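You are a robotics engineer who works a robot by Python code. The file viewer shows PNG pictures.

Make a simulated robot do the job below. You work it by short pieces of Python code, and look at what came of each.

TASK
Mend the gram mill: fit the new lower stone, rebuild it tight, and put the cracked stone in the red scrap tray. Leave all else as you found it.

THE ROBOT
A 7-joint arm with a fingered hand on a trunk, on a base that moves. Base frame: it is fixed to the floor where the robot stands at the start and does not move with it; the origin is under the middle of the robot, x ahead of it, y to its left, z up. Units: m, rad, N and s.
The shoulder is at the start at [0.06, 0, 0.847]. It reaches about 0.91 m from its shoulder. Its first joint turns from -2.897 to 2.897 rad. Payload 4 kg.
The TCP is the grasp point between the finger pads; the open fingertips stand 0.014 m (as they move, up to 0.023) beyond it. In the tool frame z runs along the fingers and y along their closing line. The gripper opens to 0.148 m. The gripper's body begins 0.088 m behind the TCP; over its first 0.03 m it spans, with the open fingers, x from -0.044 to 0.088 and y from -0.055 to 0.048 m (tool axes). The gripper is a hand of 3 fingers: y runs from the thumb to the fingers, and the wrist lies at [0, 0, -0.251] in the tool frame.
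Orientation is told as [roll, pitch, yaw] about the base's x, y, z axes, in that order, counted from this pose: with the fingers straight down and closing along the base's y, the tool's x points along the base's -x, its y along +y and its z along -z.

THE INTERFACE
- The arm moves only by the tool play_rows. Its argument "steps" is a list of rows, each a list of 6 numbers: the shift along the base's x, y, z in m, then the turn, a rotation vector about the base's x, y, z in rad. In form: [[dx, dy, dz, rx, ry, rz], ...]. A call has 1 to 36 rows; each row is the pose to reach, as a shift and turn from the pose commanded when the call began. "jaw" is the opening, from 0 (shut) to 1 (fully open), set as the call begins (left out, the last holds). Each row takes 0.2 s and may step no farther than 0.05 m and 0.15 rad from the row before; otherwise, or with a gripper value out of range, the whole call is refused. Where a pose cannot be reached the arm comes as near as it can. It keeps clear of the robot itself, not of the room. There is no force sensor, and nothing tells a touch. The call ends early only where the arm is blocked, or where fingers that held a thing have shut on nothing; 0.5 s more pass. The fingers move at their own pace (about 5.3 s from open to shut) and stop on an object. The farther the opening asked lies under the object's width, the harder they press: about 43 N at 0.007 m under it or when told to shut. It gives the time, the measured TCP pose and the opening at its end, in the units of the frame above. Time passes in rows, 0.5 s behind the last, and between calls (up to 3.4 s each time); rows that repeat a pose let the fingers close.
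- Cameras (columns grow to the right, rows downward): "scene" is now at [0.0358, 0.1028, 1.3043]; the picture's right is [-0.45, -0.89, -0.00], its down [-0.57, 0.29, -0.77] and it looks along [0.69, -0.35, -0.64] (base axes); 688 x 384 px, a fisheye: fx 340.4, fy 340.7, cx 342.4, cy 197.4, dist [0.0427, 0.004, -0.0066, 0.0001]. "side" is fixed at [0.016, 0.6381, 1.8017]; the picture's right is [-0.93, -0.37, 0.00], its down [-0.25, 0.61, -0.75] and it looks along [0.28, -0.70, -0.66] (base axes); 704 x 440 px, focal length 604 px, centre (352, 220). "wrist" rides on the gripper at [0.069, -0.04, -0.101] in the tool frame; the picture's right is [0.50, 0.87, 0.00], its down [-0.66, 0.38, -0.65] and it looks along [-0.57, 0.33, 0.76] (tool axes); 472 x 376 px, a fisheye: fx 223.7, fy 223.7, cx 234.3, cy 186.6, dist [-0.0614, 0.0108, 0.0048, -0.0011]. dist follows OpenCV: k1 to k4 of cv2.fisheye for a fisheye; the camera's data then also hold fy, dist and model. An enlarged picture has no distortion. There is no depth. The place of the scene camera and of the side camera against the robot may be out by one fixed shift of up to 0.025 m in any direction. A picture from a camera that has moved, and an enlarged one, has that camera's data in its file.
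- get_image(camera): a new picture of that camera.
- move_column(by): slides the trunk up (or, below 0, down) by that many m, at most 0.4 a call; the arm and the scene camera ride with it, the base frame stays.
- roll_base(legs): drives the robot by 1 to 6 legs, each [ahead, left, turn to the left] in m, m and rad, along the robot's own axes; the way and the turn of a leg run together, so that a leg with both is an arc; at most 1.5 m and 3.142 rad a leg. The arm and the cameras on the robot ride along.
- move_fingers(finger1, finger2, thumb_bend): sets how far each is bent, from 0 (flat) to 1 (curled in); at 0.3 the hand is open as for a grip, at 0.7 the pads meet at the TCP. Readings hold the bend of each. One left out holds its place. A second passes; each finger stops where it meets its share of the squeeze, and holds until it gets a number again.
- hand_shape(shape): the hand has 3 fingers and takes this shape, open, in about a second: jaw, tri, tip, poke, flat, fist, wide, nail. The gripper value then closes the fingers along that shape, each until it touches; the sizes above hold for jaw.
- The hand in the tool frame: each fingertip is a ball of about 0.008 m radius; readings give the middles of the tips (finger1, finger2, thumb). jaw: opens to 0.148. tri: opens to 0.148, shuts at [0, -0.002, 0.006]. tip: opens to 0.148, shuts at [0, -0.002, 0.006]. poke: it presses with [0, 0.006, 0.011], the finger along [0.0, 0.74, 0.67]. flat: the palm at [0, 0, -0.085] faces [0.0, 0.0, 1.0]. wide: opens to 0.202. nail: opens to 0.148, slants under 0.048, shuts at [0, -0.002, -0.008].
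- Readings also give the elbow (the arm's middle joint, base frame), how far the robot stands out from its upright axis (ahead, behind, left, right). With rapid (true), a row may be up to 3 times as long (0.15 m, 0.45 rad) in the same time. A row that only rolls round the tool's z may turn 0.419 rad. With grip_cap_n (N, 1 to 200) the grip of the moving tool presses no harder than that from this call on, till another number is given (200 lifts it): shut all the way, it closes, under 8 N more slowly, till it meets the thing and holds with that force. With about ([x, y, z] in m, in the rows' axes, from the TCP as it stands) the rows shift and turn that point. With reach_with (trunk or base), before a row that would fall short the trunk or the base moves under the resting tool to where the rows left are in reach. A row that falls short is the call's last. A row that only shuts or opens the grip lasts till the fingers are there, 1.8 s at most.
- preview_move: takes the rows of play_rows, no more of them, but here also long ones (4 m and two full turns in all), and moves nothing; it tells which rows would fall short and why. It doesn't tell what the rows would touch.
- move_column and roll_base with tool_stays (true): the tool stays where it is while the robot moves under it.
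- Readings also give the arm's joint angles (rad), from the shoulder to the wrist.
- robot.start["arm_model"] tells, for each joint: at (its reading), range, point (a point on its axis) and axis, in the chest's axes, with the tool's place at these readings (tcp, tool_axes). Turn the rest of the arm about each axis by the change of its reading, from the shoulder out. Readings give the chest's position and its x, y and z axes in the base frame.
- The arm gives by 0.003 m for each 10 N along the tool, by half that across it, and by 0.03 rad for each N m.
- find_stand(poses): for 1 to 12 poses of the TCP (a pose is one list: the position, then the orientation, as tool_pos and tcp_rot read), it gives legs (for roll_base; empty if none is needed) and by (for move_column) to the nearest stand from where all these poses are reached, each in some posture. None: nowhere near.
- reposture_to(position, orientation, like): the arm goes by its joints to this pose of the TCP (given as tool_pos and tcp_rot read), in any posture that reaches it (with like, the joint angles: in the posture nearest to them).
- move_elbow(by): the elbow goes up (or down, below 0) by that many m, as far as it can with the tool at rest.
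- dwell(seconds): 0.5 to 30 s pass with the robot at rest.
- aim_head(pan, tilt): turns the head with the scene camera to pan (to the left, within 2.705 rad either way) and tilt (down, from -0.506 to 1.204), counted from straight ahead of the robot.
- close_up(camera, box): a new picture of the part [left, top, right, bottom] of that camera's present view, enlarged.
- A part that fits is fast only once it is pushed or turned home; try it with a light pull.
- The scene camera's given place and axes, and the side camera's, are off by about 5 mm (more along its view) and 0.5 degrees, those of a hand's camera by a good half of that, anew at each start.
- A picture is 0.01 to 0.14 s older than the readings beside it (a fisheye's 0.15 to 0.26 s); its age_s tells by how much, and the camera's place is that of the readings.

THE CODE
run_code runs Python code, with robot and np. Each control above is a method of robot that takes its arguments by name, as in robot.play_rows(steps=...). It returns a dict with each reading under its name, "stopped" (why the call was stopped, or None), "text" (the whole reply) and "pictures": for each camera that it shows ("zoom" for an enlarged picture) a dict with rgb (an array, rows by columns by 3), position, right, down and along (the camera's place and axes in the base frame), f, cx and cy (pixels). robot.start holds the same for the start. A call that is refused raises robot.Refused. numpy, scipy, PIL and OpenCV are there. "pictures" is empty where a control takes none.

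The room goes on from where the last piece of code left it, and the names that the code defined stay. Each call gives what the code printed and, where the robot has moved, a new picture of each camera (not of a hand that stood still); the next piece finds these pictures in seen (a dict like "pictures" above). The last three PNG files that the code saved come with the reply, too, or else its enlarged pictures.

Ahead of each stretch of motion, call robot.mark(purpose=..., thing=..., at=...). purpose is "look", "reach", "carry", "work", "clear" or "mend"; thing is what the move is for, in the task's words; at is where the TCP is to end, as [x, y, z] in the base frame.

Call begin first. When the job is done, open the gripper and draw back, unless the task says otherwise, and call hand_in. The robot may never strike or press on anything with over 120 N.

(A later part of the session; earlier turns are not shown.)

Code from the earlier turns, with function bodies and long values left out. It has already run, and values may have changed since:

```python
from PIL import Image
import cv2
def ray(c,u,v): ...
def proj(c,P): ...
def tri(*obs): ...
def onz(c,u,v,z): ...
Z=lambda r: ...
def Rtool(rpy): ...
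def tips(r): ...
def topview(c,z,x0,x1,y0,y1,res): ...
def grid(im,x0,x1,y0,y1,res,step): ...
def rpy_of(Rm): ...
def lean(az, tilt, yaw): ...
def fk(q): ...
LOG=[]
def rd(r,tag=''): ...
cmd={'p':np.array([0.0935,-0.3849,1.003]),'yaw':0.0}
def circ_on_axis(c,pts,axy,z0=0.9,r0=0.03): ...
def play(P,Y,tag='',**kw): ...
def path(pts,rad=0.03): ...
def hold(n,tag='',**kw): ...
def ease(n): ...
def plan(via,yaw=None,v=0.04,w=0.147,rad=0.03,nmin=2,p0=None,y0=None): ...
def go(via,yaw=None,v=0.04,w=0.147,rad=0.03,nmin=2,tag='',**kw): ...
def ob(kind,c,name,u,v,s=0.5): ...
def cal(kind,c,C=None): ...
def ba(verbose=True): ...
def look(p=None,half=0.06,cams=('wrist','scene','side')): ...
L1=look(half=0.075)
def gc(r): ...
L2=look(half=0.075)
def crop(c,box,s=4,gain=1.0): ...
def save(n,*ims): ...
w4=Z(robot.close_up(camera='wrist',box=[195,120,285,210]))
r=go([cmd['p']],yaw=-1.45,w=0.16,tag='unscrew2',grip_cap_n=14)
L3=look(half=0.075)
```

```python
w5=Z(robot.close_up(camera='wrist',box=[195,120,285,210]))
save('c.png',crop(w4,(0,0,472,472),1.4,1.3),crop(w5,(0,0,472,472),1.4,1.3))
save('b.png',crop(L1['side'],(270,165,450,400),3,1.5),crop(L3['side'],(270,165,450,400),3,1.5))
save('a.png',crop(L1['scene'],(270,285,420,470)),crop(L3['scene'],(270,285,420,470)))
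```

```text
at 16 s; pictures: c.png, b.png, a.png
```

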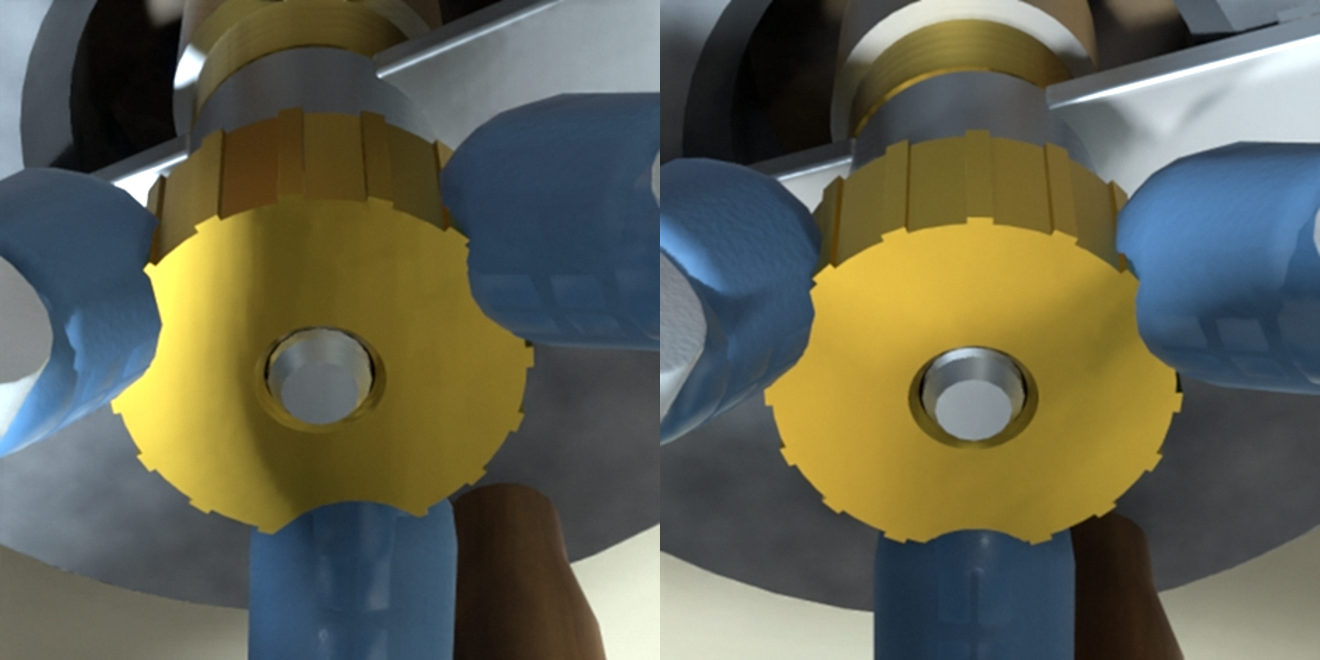

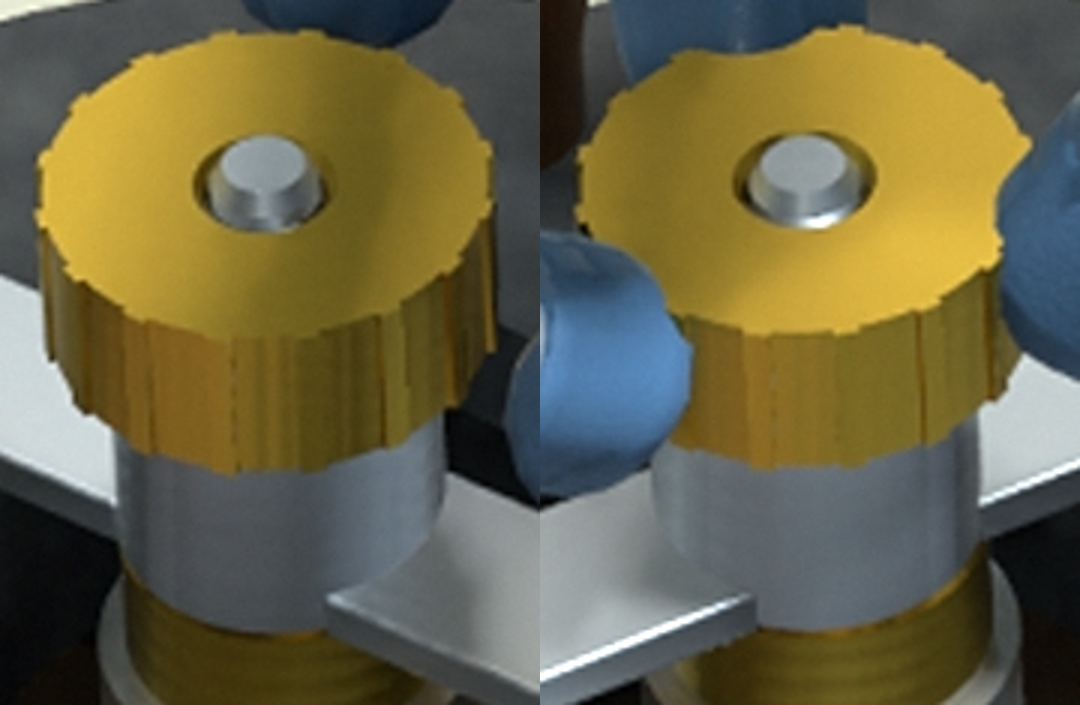

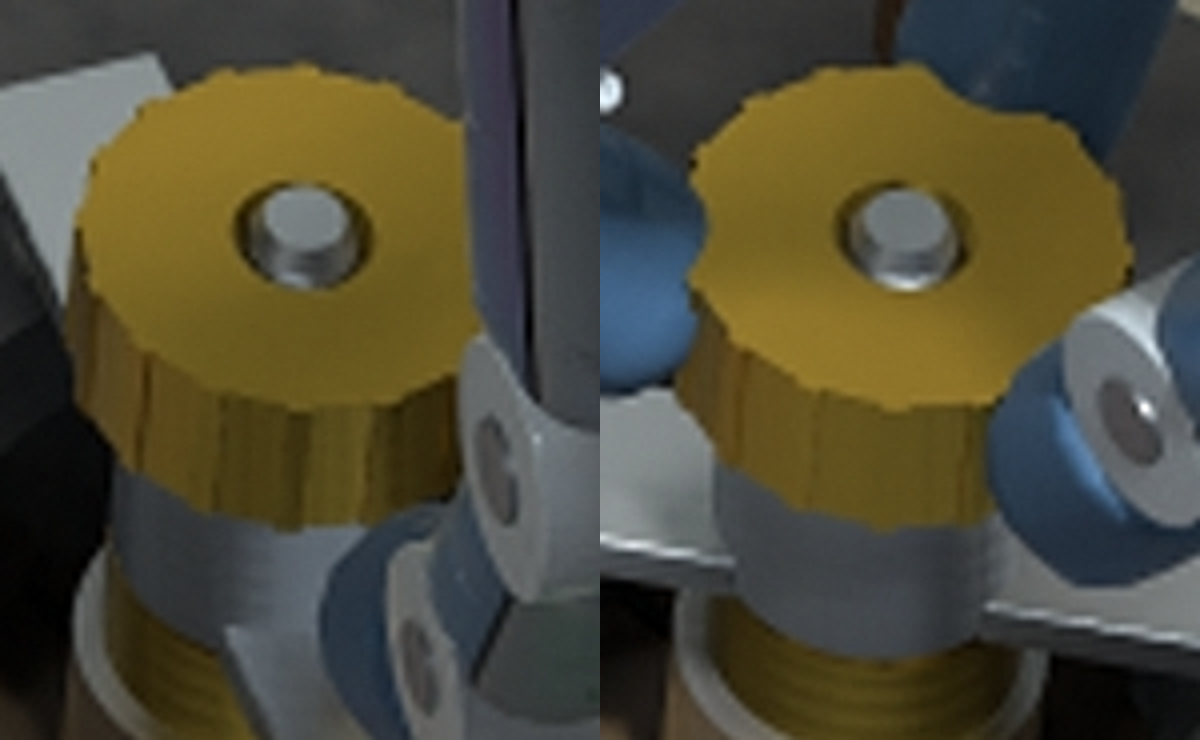

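```python
def roll_rows(p0,y0,p1,y1,w=0.35):
    # first row carries the small shift, the rest are pure rolls
    d=y1-y0;sg=np.sign(d);f=0.12*sg
    n=int(np.ceil((abs(d)-0.24)/w))
    Y=[y0+f]+list(np.linspace(y0+f,y1-f,n+1)[1:])+[y1]
    return [np.array(p1,float)]*len(Y),Y
P,Y=roll_rows(cmd['p'],cmd['yaw'],[0.4474,-0.1882,0.9412],1.55)
r=play(P,Y,'unscrew3');print(gc(r))
L4=look(p=[0.4472,-0.1884,0.9395],half=0.075)
w6=Z(robot.close_up(camera='wrist',box=[195,120,285,210]))
save('c.png',crop(w5,(0,0,472,472),1.2,1.3),crop(w6,(0,0,472,472),1.2,1.3))
save('b.png',crop(L1['side'],(270,135,450,400),3,1.5),crop(L4['side'],(270,135,450,400),3,1.5))
save('a.png',L4['scene']['rgb'])
```

```text
unscrew3 t 18.6 stopped None 
 pos [0.448, -0.1856, 0.9398] cmd [ 0.4474 -0.1882  0.9412] rot [0.005, 0.001, 1.552] cmdyaw 1.550 w 0.0325 
 tips [[0.0179, 0.0114, 0.0036], [-0.017, 0.0107, 0.0041], [0.0003, -0.0226, 0.0045]] bend [0.64, 0.64, 0.61] 
 q [-1.73, -1.216, -1.431, 1.854, -1.187, 1.602, -2.651] elbow [0.1424, -0.3033, 1.1713] chest [0.0001, 0.0014, 1.0474]
(array([ 0.0012, -0.0007]), np.float64(0.021353625694888252))
at 19 s; pictures: scene, wrist, side, c.png, b.png, a.png
```

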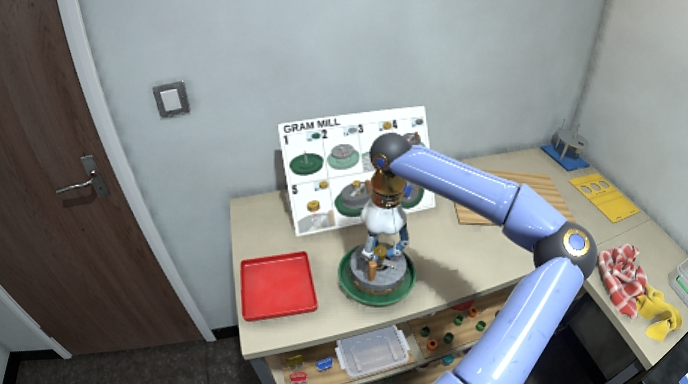

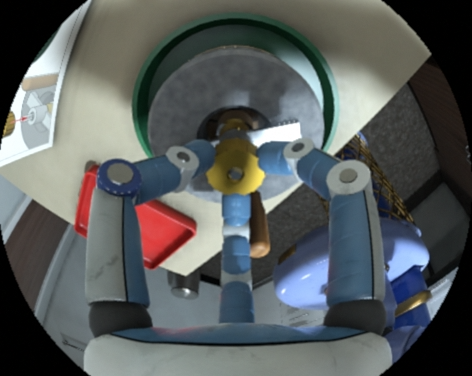

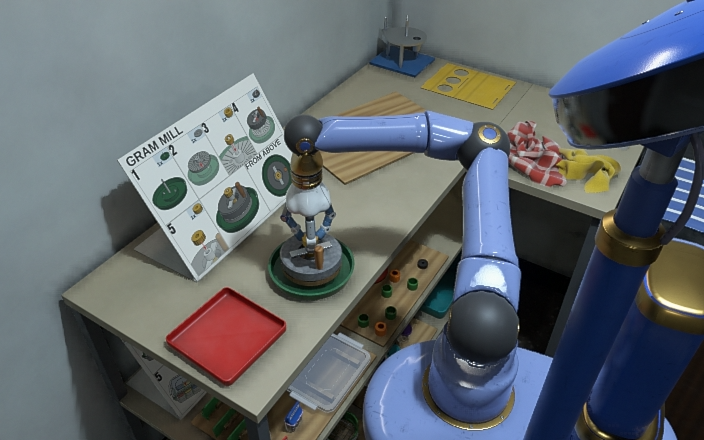

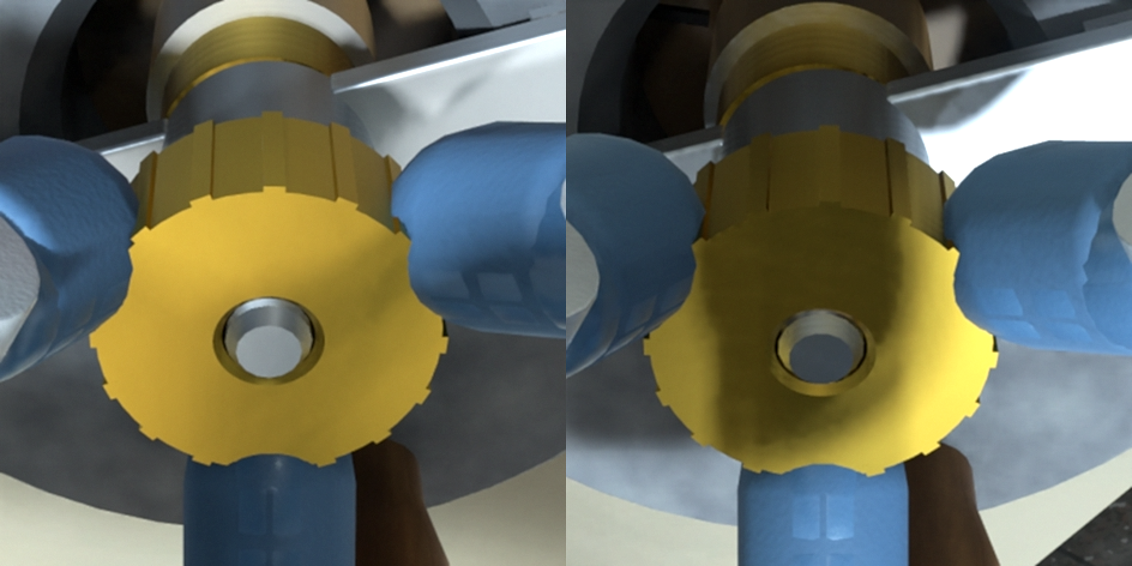

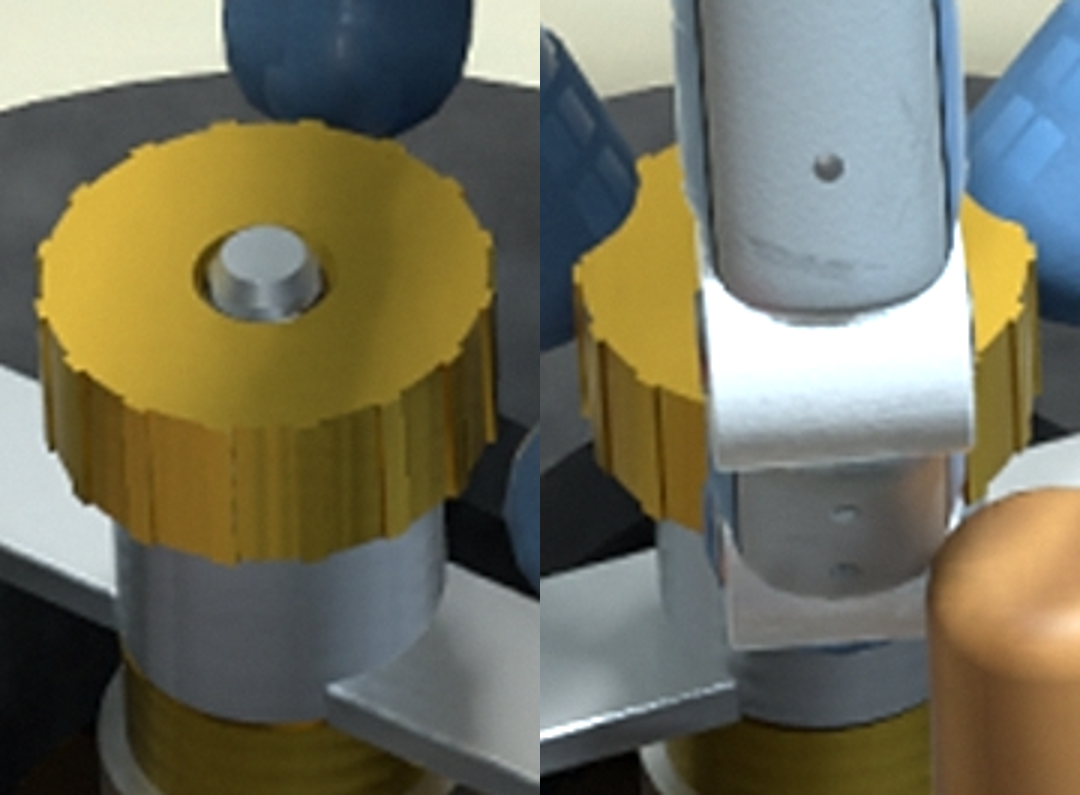

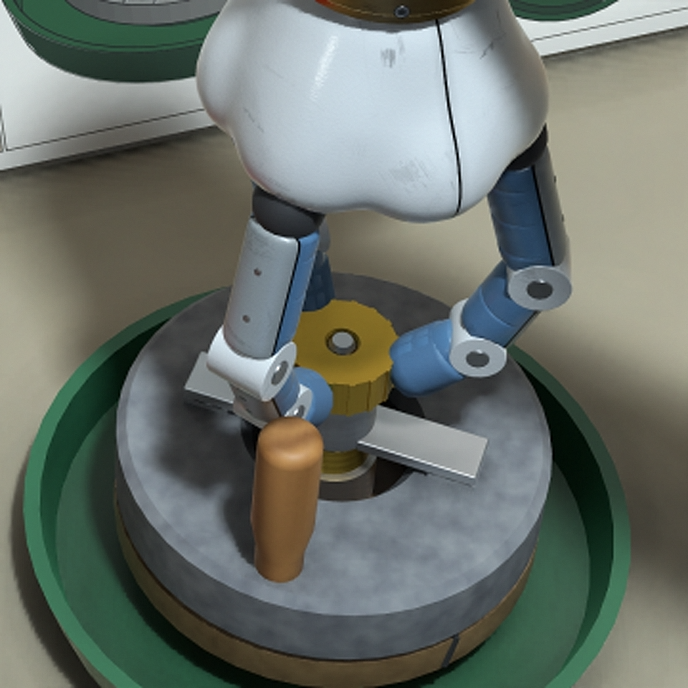

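```python
SP=np.array([0.4476,-0.1878])
def P3(xy,z): return np.array([xy[0],xy[1],z])
def regrip(xy,z,yaw,lift=0.022,jaw=0.29,tag='regrip'):
    p,y=cmd['p'].copy(),cmd['yaw'];sg=np.sign(yaw-y);top=P3(xy,z+lift)
    P=[p,(p+top)/2,top];Y=[y,y+0.12*sg,y+0.26*sg]
    n=int(np.ceil((abs(yaw-y)-0.26-0.16)/0.41))
    for a in np.linspace(Y[-1],yaw-0.16*sg,n+1)[1:]: P.append(top);Y.append(a)
    P+=[P3(xy,z+lift*0.45),P3(xy,z)];Y+=[yaw-0.03*sg,yaw]
    return play(P,Y,tag,jaw=jaw)
def nutview(name='b.png'):
    s=Z(robot.close_up(camera='side',box=[275,215,346,259]));w=Z(robot.close_up(camera='wrist',box=[195,120,285,210]))
    save(name,crop(s,(130,0,570,440),472/440+1e-6,1.3),crop(w,(0,0,472,472),1,1.3));return s,w
robot.mark(purpose='work',thing='mill nut',at=list(P3(SP,0.942)))
r=regrip(SP,0.939,-3.88)
n1=nutview('a.png')
r=hold(1,jaw=0.16,grip_cap_n=14,tag='grip');print(gc(r))
n2=nutview('b.png')
```

```text
regrip t 23.5 stopped None 
 pos [0.4486, -0.1883, 0.9394] cmd [ 0.4476 -0.1878  0.939 ] rot [-0.001, -0.002, 2.402] cmdyaw -3.880 w 0.0441 
 tips [[0.0258, 0.0157, 0.0057], [-0.0263, 0.0141, 0.006], [-0.0003, -0.0292, 0.006]] bend [0.59, 0.58, 0.58] 
 q [-1.953, -0.51, -2.197, 1.857, -0.478, 1.021, 2.264] elbow [0.1567, -0.1588, 1.3337] chest [0.0001, 0.001, 1.0477]
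grip t 25.6 stopped None 
 pos [0.4486, -0.1881, 0.9393] cmd [ 0.4476 -0.1878  0.939 ] rot [-0.003, -0.001, 2.406] cmdyaw -3.880 w 0.0325 
 tips [[0.0173, 0.0102, 0.0051], [-0.0186, 0.0101, 0.0056], [-0.0003, -0.0212, 0.0044]] bend [0.64, 0.64, 0.61] 
 q [-1.953, -0.508, -2.197, 1.859, -0.478, 1.021, 2.262] elbow [0.1563, -0.1593, 1.334] chest [0.0004, 0.0009, 1.0477]
(array([-0.0002,  0.0007]), np.float64(0.020814679587748273))
at 26 s; pictures: scene, wrist, side, a.png, b.png
```

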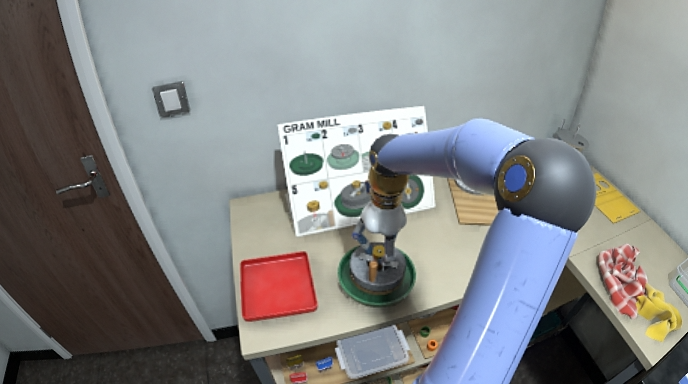

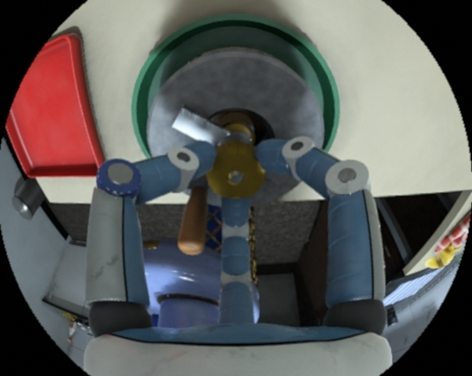

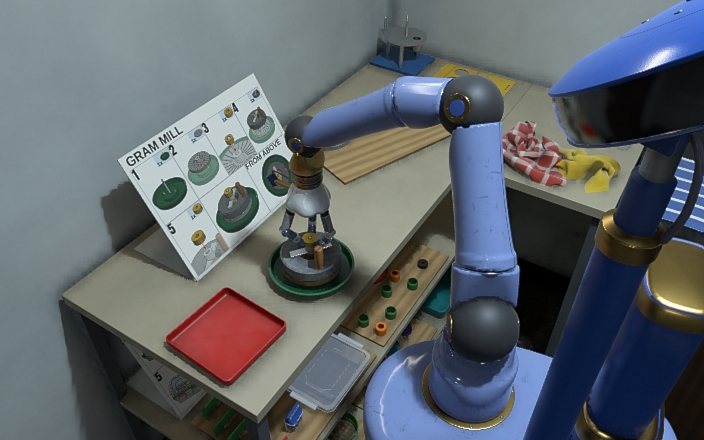

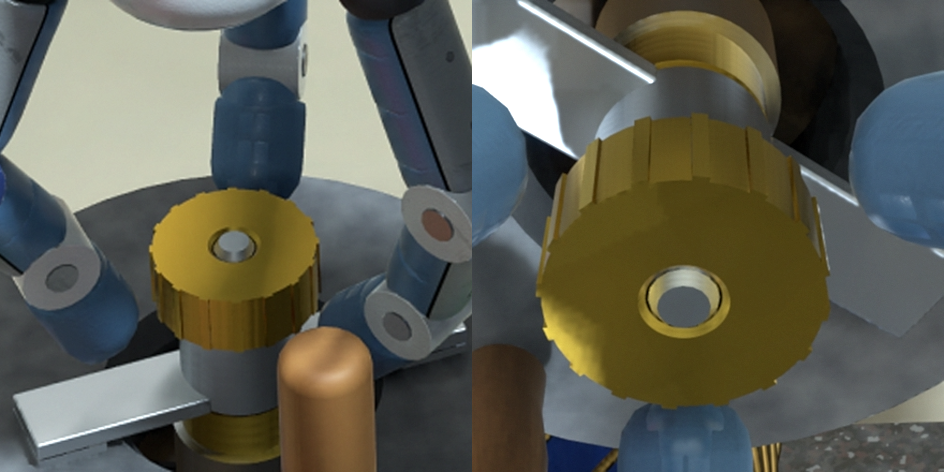

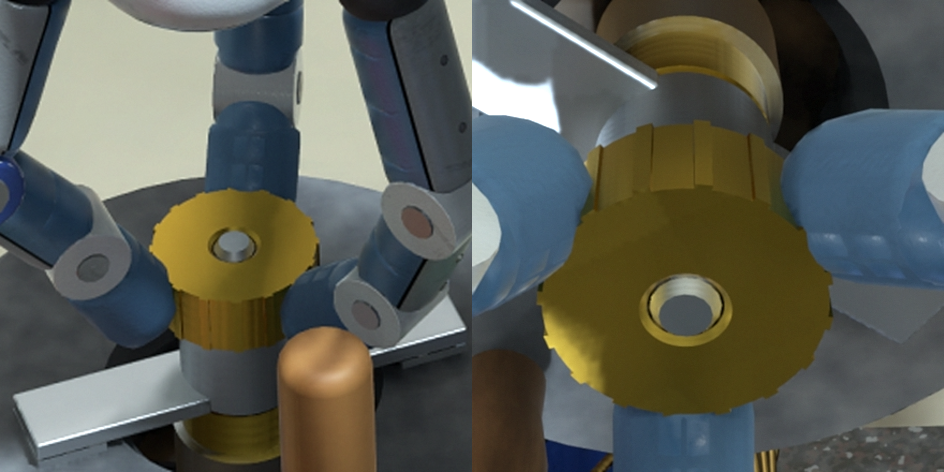

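```python
P,Y=roll_rows(cmd['p'],cmd['yaw'],P3(SP,0.9415),1.55,w=0.38)
r=play(P,Y,'unscrew s2');print(gc(r))
n3=nutview('b.png')
```

```text
unscrew s2 t 29.1 stopped None 
 pos [0.4491, -0.1876, 0.9421] cmd [ 0.4476 -0.1878  0.9415] rot [0.004, -0.001, 1.549] cmdyaw 1.550 w 0.0317 
 tips [[0.0182, 0.0109, 0.0042], [-0.0178, 0.0109, 0.0044], [-0.0003, -0.0212, 0.0044]] bend [0.64, 0.63, 0.62] 
 q [-1.728, -1.201, -1.443, 1.852, -1.18, 1.587, -2.655] elbow [0.1426, -0.304, 1.1751] chest [0.0003, 0.0009, 1.0475]
(array([ 0.0001, -0.0002]), np.float64(0.02109876024171898))
at 29 s; pictures: scene, wrist, side, b.png
```

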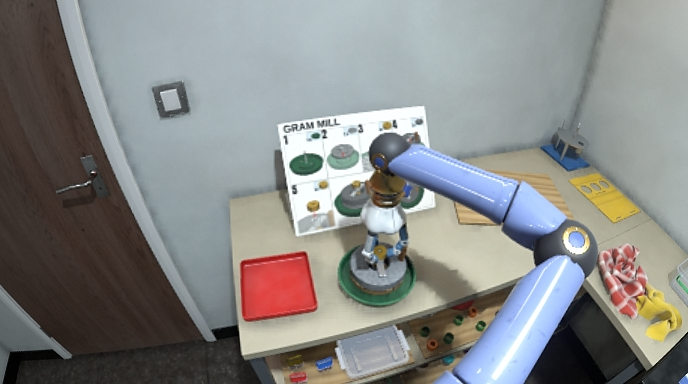

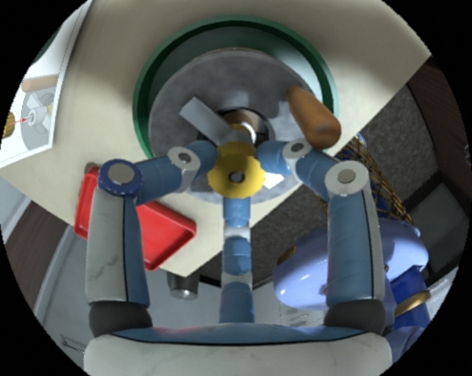

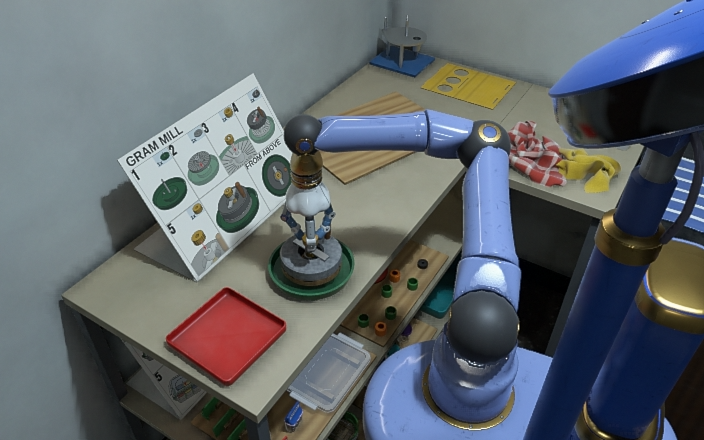

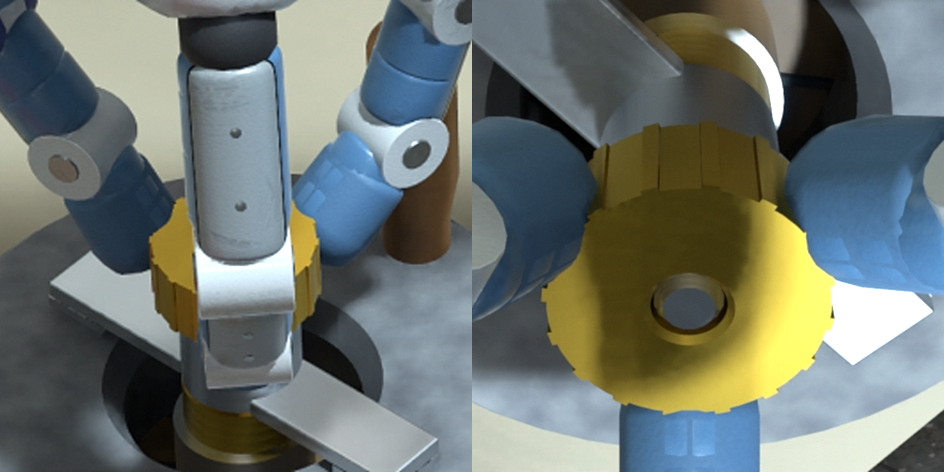

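```python
def nut_h(s,cols=(277,283)):
    a=s['rgb'].astype(float);m=((a[...,0]-a[...,2])/(a.sum(2)+1)>0.33)&(a[...,1]>0.66*a[...,0])
    ys=[np.nonzero(m[:330,c])[0] for c in range(*cols)]
    ys=[y for y in ys if len(y)>20]
    if not ys: return np.nan,np.nan
    return np.median([y.min() for y in ys]),np.median([y.max() for y in ys])
for n in (n1,n2,n3): print(nut_h(n[0]),nut_h(n[0],(418,424)))
NV=[n3];zg=0.939;strokes=2
def stroke_off():
    global zg,strokes
    zg+=0.00108
    r=regrip(SP,zg,-3.88)
    if r['stopped']: return False
    r=hold(1,jaw=0.16,grip_cap_n=14,tag='grip')
    P,Y=roll_rows(cmd['p'],cmd['yaw'],P3(SP,zg+0.003),1.55,w=0.38)
    r=play(P,Y,'unscrew');strokes+=1
    NV.append(nutview('s%d.png'%strokes))
    a=np.array([nut_h(NV[-1][0]),nut_h(NV[-1][0],(418,424))]);b=np.array([nut_h(NV[-2][0]),nut_h(NV[-2][0],(418,424))])
    d=np.nanmedian(b-a)/3.45;print('STROKE',strokes,a.ravel(),'rise mm',d)
    return (not r['stopped']) and 0.6<d<1.7
for i in range(2):
    if not stroke_off(): break
```

```text
(np.float64(212.5), np.float64(288.0)) (np.float64(209.0), np.float64(284.0))
(nan, nan) (np.float64(207.0), np.float64(249.0))
(np.float64(216.0), np.float64(272.0)) (np.float64(206.0), np.float64(292.0))
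regrip t 33.9 stopped None 
 pos [0.4489, -0.1876, 0.942] cmd [ 0.4476 -0.1878  0.9401] rot [0.0, -0.002, 2.404] cmdyaw -3.880 w 0.0437 
 tips [[0.0263, 0.0151, 0.006], [-0.0243, 0.0151, 0.0067], [0.0002, -0.0292, 0.0065]] bend [0.58, 0.59, 0.58] 
 q [-1.97, -0.497, -2.22, 1.852, -0.459, 1.025, 2.248] elbow [0.1566, -0.1539, 1.3317] chest [0.0002, 0.001, 1.0471]
grip t 35.3 stopped None 
 pos [0.4491, -0.1873, 0.9417] cmd [ 0.4476 -0.1878  0.9401] rot [-0.002, -0.004, 2.408] cmdyaw -3.880 w 0.0293 
 tips [[0.0175, 0.0109, 0.0056], [-0.0167, 0.0109, 0.0052], [0.0, -0.0206, 0.0051]] bend [0.63, 0.64, 0.62] 
 q [-1.97, -0.497, -2.22, 1.854, -0.459, 1.023, 2.244] elbow [0.1566, -0.1539, 1.3317] chest [0.0003, 0.001, 1.0471]
unscrew t 39.0 stopped None 
 pos [0.4497, -0.1882, 0.941] cmd [ 0.4476 -0.1878  0.9431] rot [-0.002, 0.001, 1.553] cmdyaw 1.550 w 0.0286 
 tips [[0.0175, 0.0109, 0.0056], [-0.0167, 0.0109, 0.0052], [0.0, -0.0206, 0.0051]] bend [0.63, 0.64, 0.62] 
 q [-1.723, -1.197, -1.44, 1.857, -1.176, 1.583, -2.658] elbow [0.1435, -0.3006, 1.1738] chest [0.0006, -0.0002, 1.0477]
STROKE 3 [209. 254.  nan  nan] rise mm 3.623188405797101
at 39 s; pictures: scene, wrist, side, s3.png
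```

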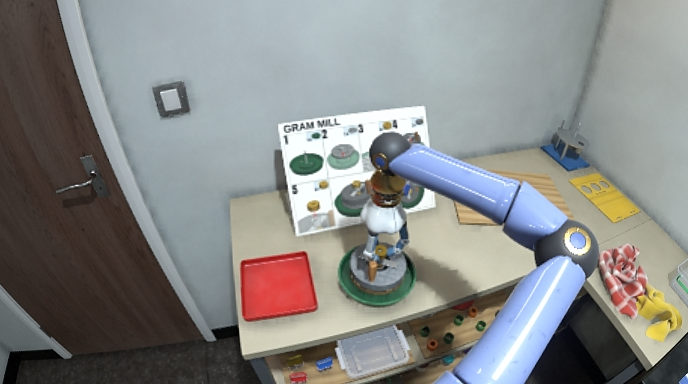

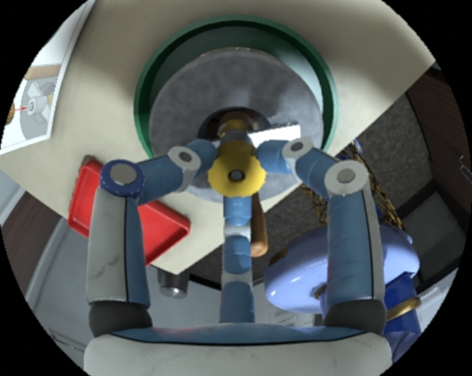

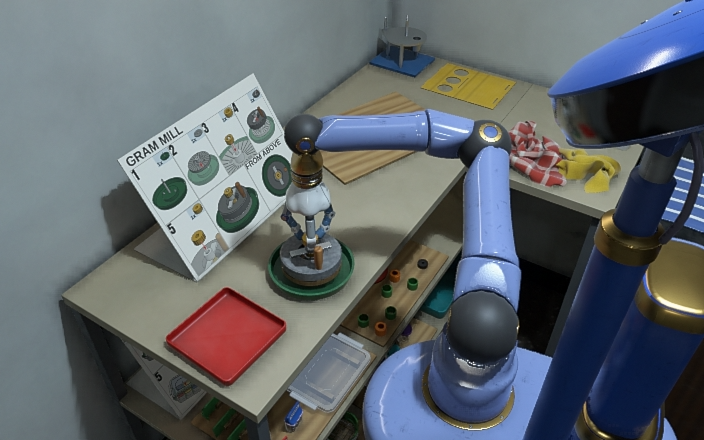

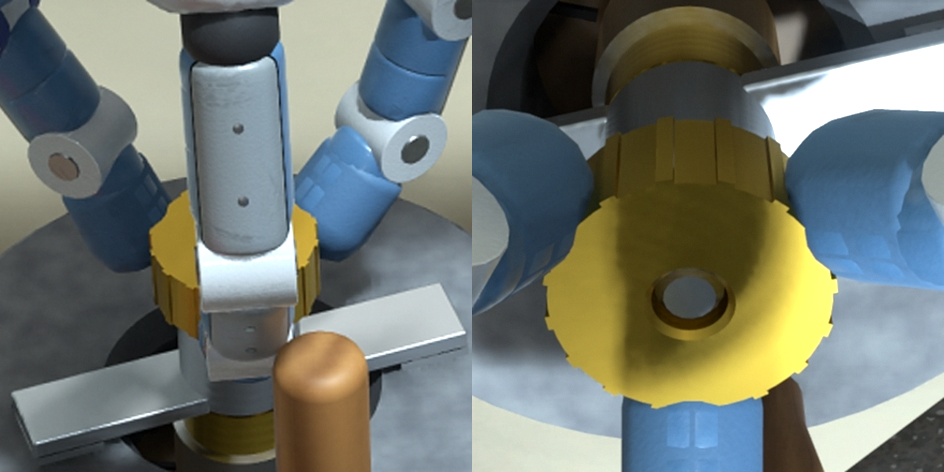

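```python
save('a.png',*[crop(n[0],(260,160,440,340),2.5,1.3) for n in (n2,n3,NV[-1])])
save('b.png',*[crop(n[1],(150,230,290,370),3,1.5) for n in (n2,n3,NV[-1])])
s=Z(robot.close_up(camera='scene',box=[352,228,408,284]));save('c.png',s['rgb'])
```

```text
at 39 s; pictures: a.png, b.png, c.png
```

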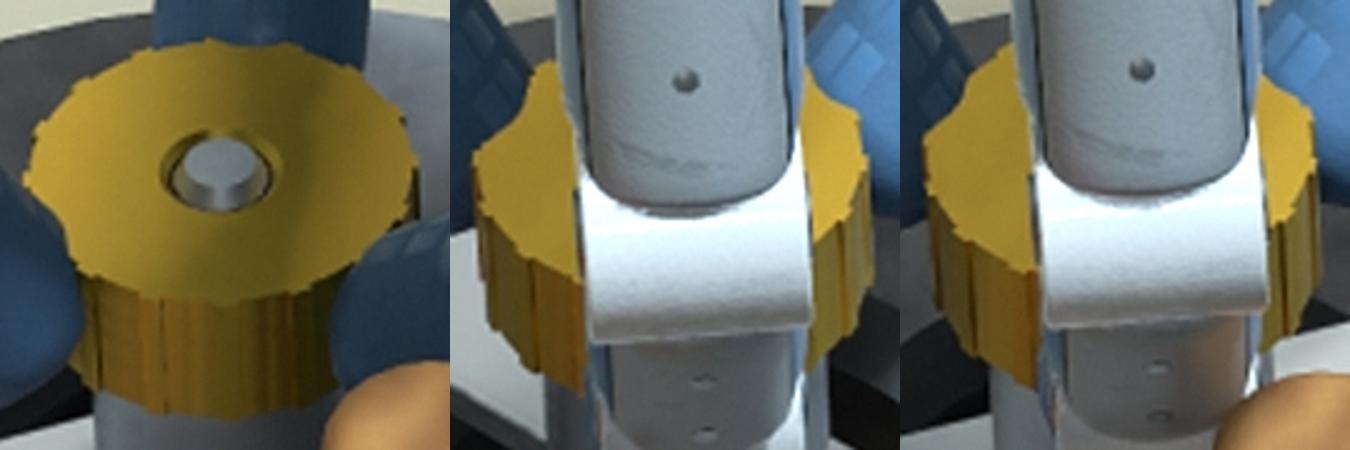

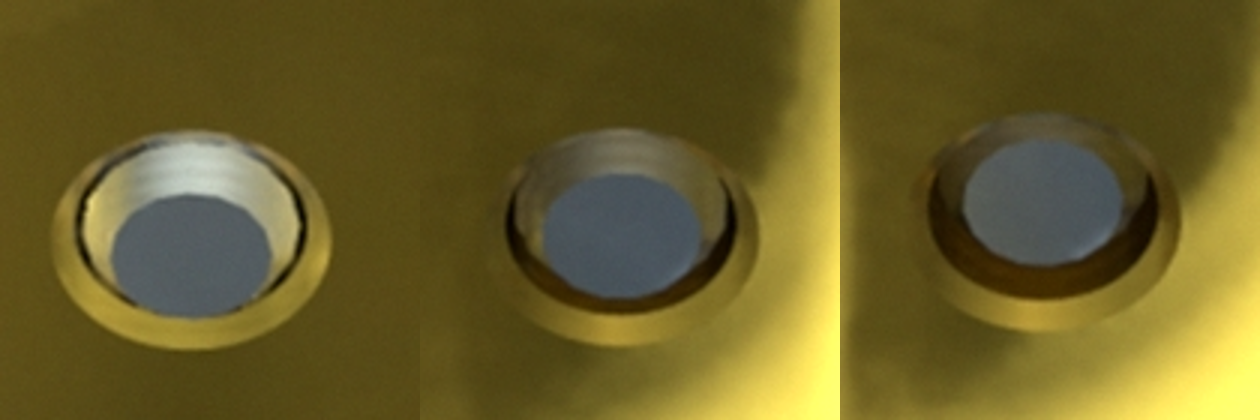

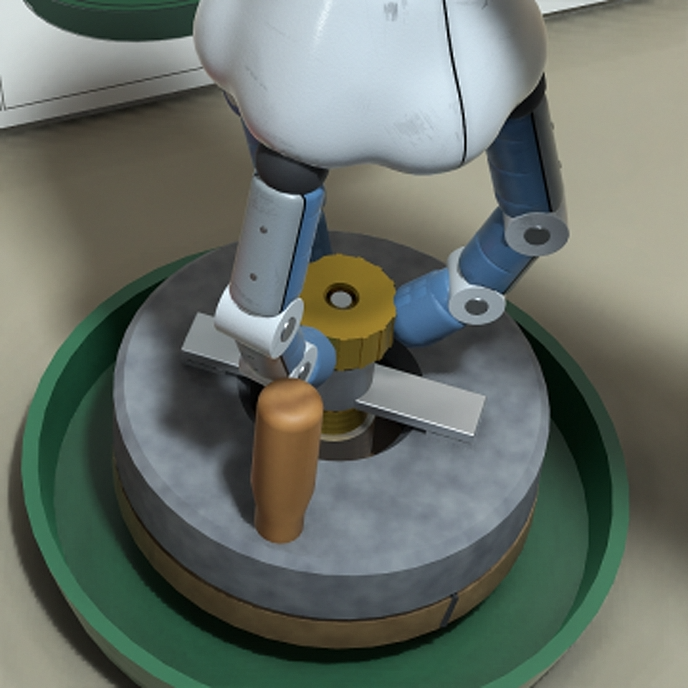

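```python
def stroke_off(bias=0.0035):
    global zg,strokes
    zg+=0.00108
    r=regrip(SP,zg,-3.88)
    if r['stopped']: return False
    r=hold(1,jaw=0.16,grip_cap_n=14,tag='grip')
    a=nutview('t.png')
    P,Y=roll_rows(cmd['p'],cmd['yaw'],P3(SP,zg+bias),1.55,w=0.38)
    r=play(P,Y,'unscrew');strokes+=1
    NV.append(nutview('s%d.png'%strokes))
    save('b.png',*[crop(n[1],(150,230,290,370),3,1.5) for n in (NV[-2],a,NV[-1])])
    return not r['stopped']
stroke_off()
```

```text
regrip t 44.1 stopped None 
 pos [0.4479, -0.1878, 0.9421] cmd [ 0.4476 -0.1878  0.9412] rot [0.003, -0.002, 2.401] cmdyaw -3.880 w 0.0441 
 tips [[0.0248, 0.0141, 0.0056], [-0.0265, 0.0153, 0.006], [-0.0007, -0.0293, 0.0061]] bend [0.59, 0.58, 0.58] 
 q [-1.96, -0.497, -2.208, 1.855, -0.466, 1.026, 2.255] elbow [0.1578, -0.1546, 1.3335] chest [-0.0008, -0.001, 1.0469]
grip t 45.5 stopped None 
 pos [0.4463, -0.1878, 0.9401] cmd [ 0.4476 -0.1878  0.9412] rot [0.003, -0.002, 2.401] cmdyaw -3.880 w 0.0298 
 tips [[0.0178, 0.0116, 0.0051], [-0.0166, 0.0088, 0.0052], [-0.0006, -0.0216, 0.0058]] bend [0.63, 0.64, 0.62] 
 q [-1.96, -0.499, -2.208, 1.857, -0.466, 1.026, 2.255] elbow [0.1578, -0.1546, 1.3335] chest [-0.0007, -0.001, 1.0469]
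unscrew t 49.1 stopped None 
 pos [0.4467, -0.1866, 0.943] cmd [ 0.4476 -0.1878  0.9447] rot [0.002, -0.001, 1.554] cmdyaw 1.550 w 0.0292 
 tips [[0.0178, 0.0116, 0.0051], [-0.0168, 0.0107, 0.005], [-0.0006, -0.0216, 0.0058]] bend [0.63, 0.64, 0.62] 
 q [-1.73, -1.201, -1.436, 1.85, -1.176, 1.593, -2.658] elbow [0.1464, -0.3019, 1.1738] chest [-0.0007, -0.0008, 1.0472]
at 49 s; pictures: scene, wrist, side, t.png, s4.png, b.png
```

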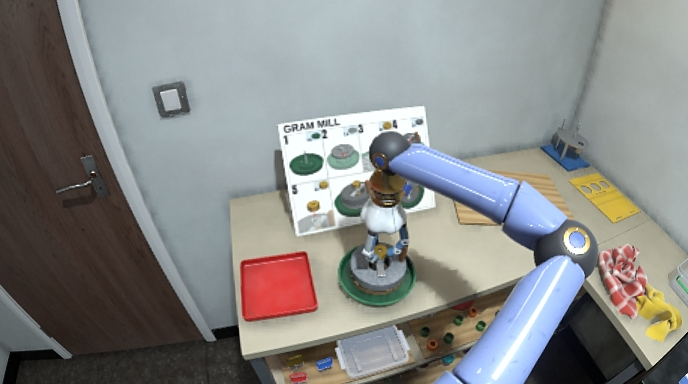

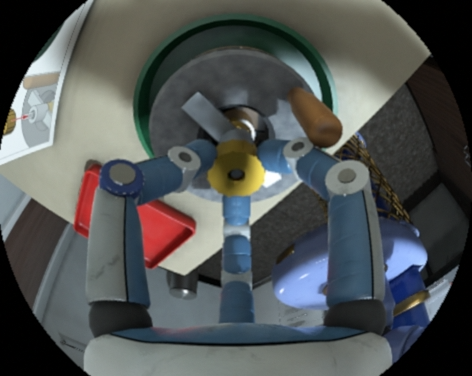

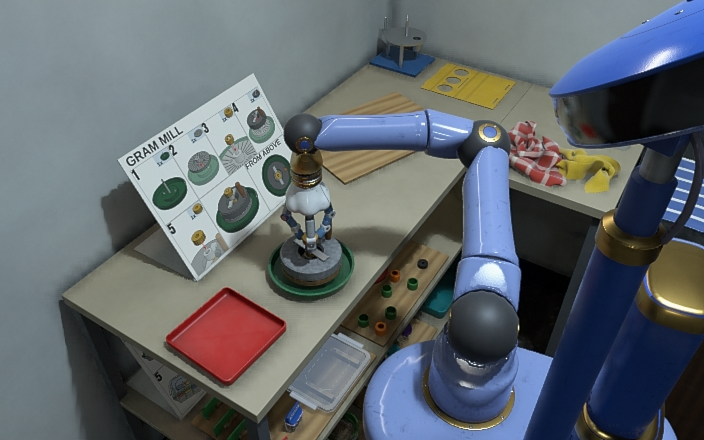

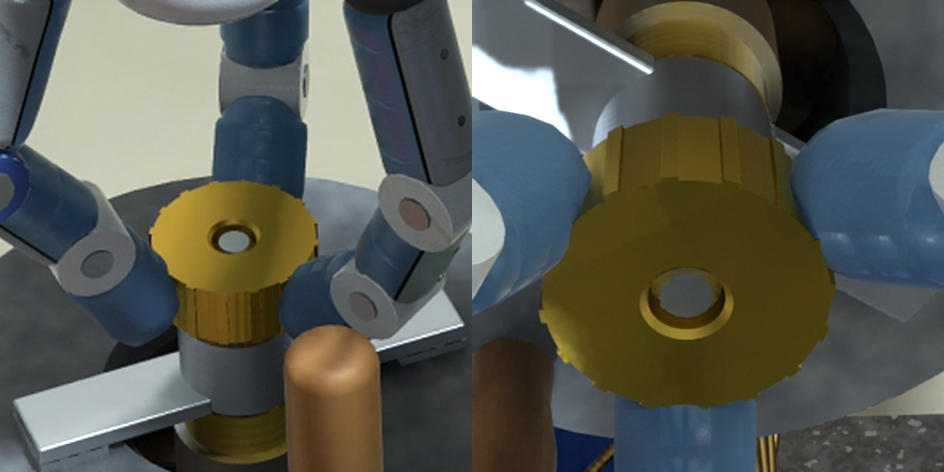

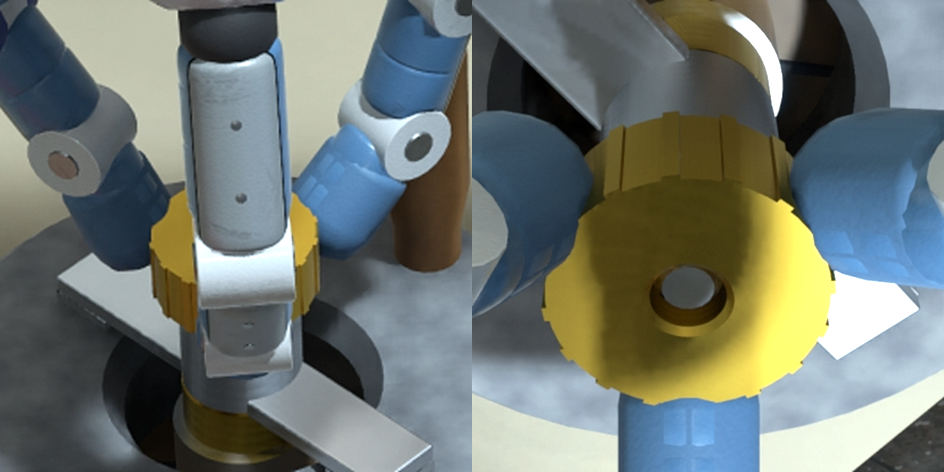

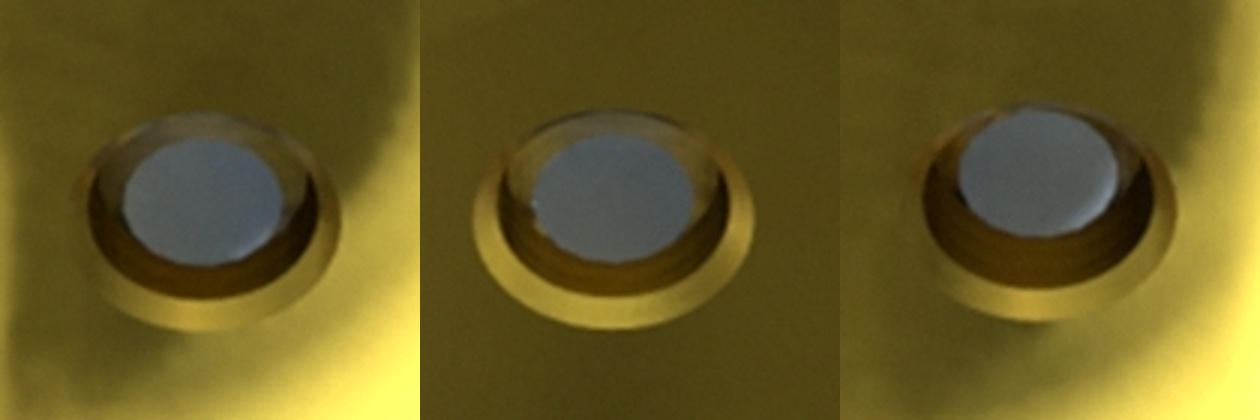

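```python
def shift_of(a,b,box,m=25):
    ga=cv2.cvtColor(np.ascontiguousarray(a['rgb']),cv2.COLOR_RGB2GRAY).astype(np.float32);gb=cv2.cvtColor(np.ascontiguousarray(b['rgb']),cv2.COLOR_RGB2GRAY).astype(np.float32)
    x0,y0,x1,y1=box;res=cv2.matchTemplate(gb[y0-m:y1+m,x0-m:x1+m],ga[y0:y1,x0:x1],cv2.TM_CCOEFF_NORMED)
    j,i=np.unravel_index(res.argmax(),res.shape)
    def sub(l,c,r_): return 0.5*(l-r_)/(l-2*c+r_)
    dx=sub(*res[j,i-1:i+2]) if 0<i<2*m else 0;dy=sub(*res[j-1:j+2,i]) if 0<j<2*m else 0
    return i-m+dx,j-m+dy,res.max()
for i in (1,2): print(shift_of(NV[i-1][0],NV[i][0],(305,150,415,300)))
_rd=rd
def rd(r,tag=''):
    LOG.append((tag,{k:v for k,v in r.items() if k!='pictures'},cmd['p'].copy(),cmd['yaw']))
    print(tag,'t',r['time'],'stop',r['stopped'],'cmd',cmd['p'],'err mm',np.round((np.array(r['tool_pos'])-cmd['p'])*1000,1),'rot',r['tcp_rot'],'w',r['gripper_width'],'q',r['joint angles'],'elb',r['elbow'])
for i in range(3):
    ok=stroke_off()
    o=int(3.7*(strokes-4));d=shift_of(NV[-2][0],NV[-1][0],(305,150-o,415,300-o));print('STROKE',strokes,d)
    if not ok or d[1]<-7 or d[1]>-1 or d[2]<0.8: break
```

```text
(np.float64(2.178877055644989), np.float64(-5.464064389467239), np.float32(0.97741646))
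(np.float64(-1.9985330482013524), np.float64(-3.1796906143426895), np.float32(0.981209))
regrip t 54.0 stop None cmd [ 0.4476 -0.1878  0.9422] err mm [-0.2  0.2  1.1] rot [-0.001, 0.004, 2.397] w 0.0431 q [-1.965, -0.49, -2.215, 1.855, -0.459, 1.023, 2.253] elb [0.1532, -0.1553, 1.3359]
grip t 55.2 stop None cmd [ 0.4476 -0.1878  0.9422] err mm [ 0.4 -1.3  0.3] rot [-0.001, -0.002, 2.401] w 0.0304 q [-1.965, -0.494, -2.215, 1.855, -0.459, 1.025, 2.251] elb [0.1578, -0.155, 1.3345]
unscrew t 59.3 stop None cmd [ 0.4476 -0.1878  0.9457] err mm [ 0.  -1.2  1.5] rot [-0.002, -0.003, 1.543] w 0.0297 q [-1.726, -1.196, -1.433, 1.845, -1.171, 1.593, -2.653] elb [0.1409, -0.3002, 1.1743]
STROKE 5 (np.float64(-4.848479941487312), np.float64(-14.93638775497675), np.float32(0.97512096))
at 59 s; pictures: scene, wrist, side, t.png, s5.png, b.png
```

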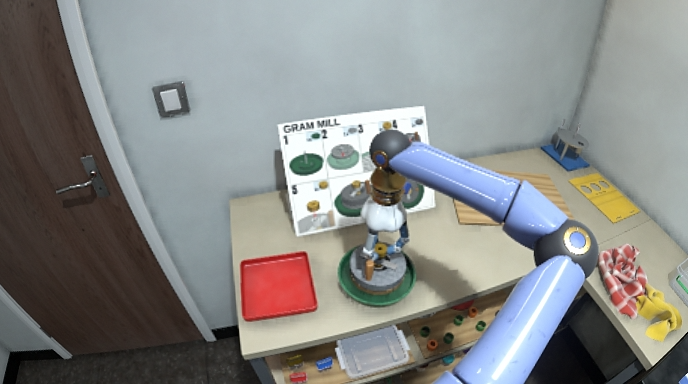

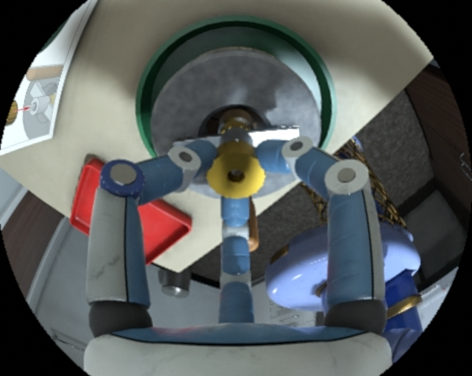

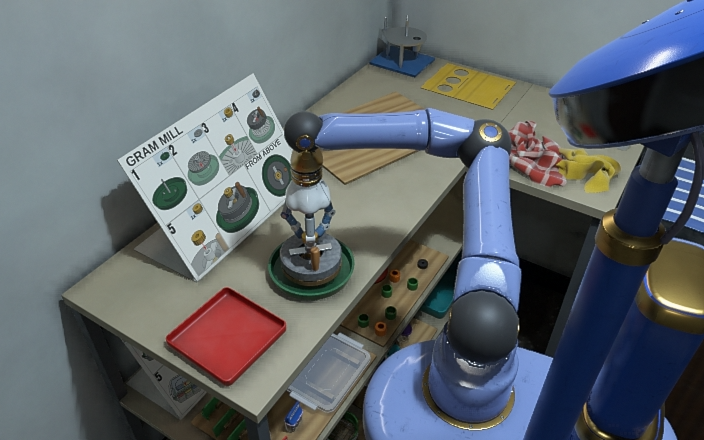

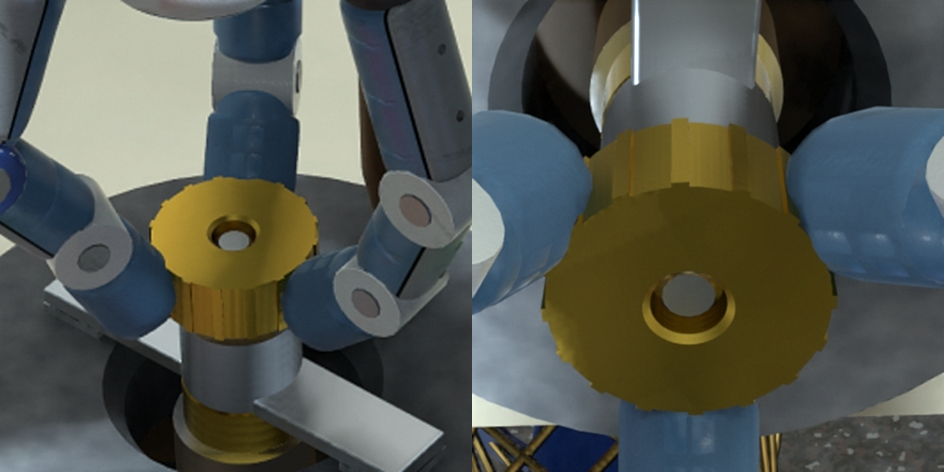

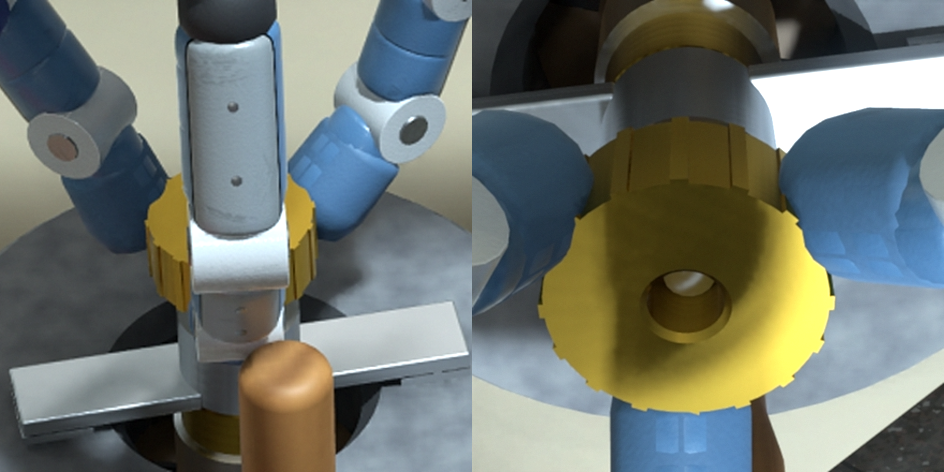

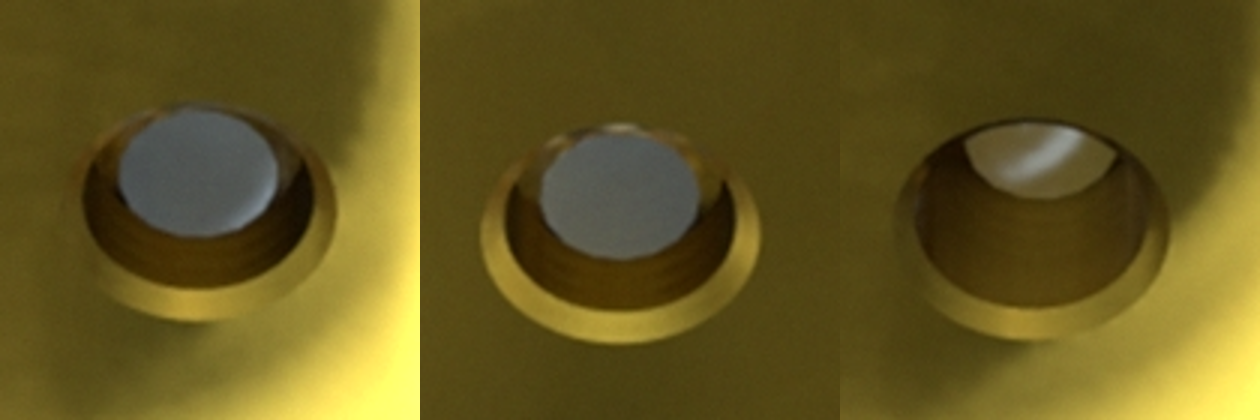

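```python
NUT=np.array([0.375,-0.46]);UP=np.array([0.505,-0.385]);SPC=np.array([0.385,-0.345])
robot.mark(purpose='carry',thing='mill nut',at=list(P3(NUT,0.848)))
r=go([P3(SP,0.975)],yaw=1.4,v=0.01,tag='lift nut')
L5=look(p=P3(SP,0.95),half=0.07)
t1=Z(robot.close_up(camera='scene',box=[215,300,295,380]));t2=Z(robot.close_up(camera='side',box=[200,365,320,440]))
save('a.png',L5['side']['rgb']);save('b.png',t1['rgb']);save('c.png',t2['rgb'])
```

```text
lift nut t 60.7 stop None cmd [ 0.4476 -0.1878  0.975 ] err mm [0.1 0.  0.4] rot [0.0, 0.001, 1.399] w 0.0304 q [-1.724, -1.134, -1.408, 1.803, -1.11, 1.618, -2.538] elb [0.1419, -0.2924, 1.1927]
at 61 s; pictures: scene, wrist, side, a.png, b.png, c.png
```

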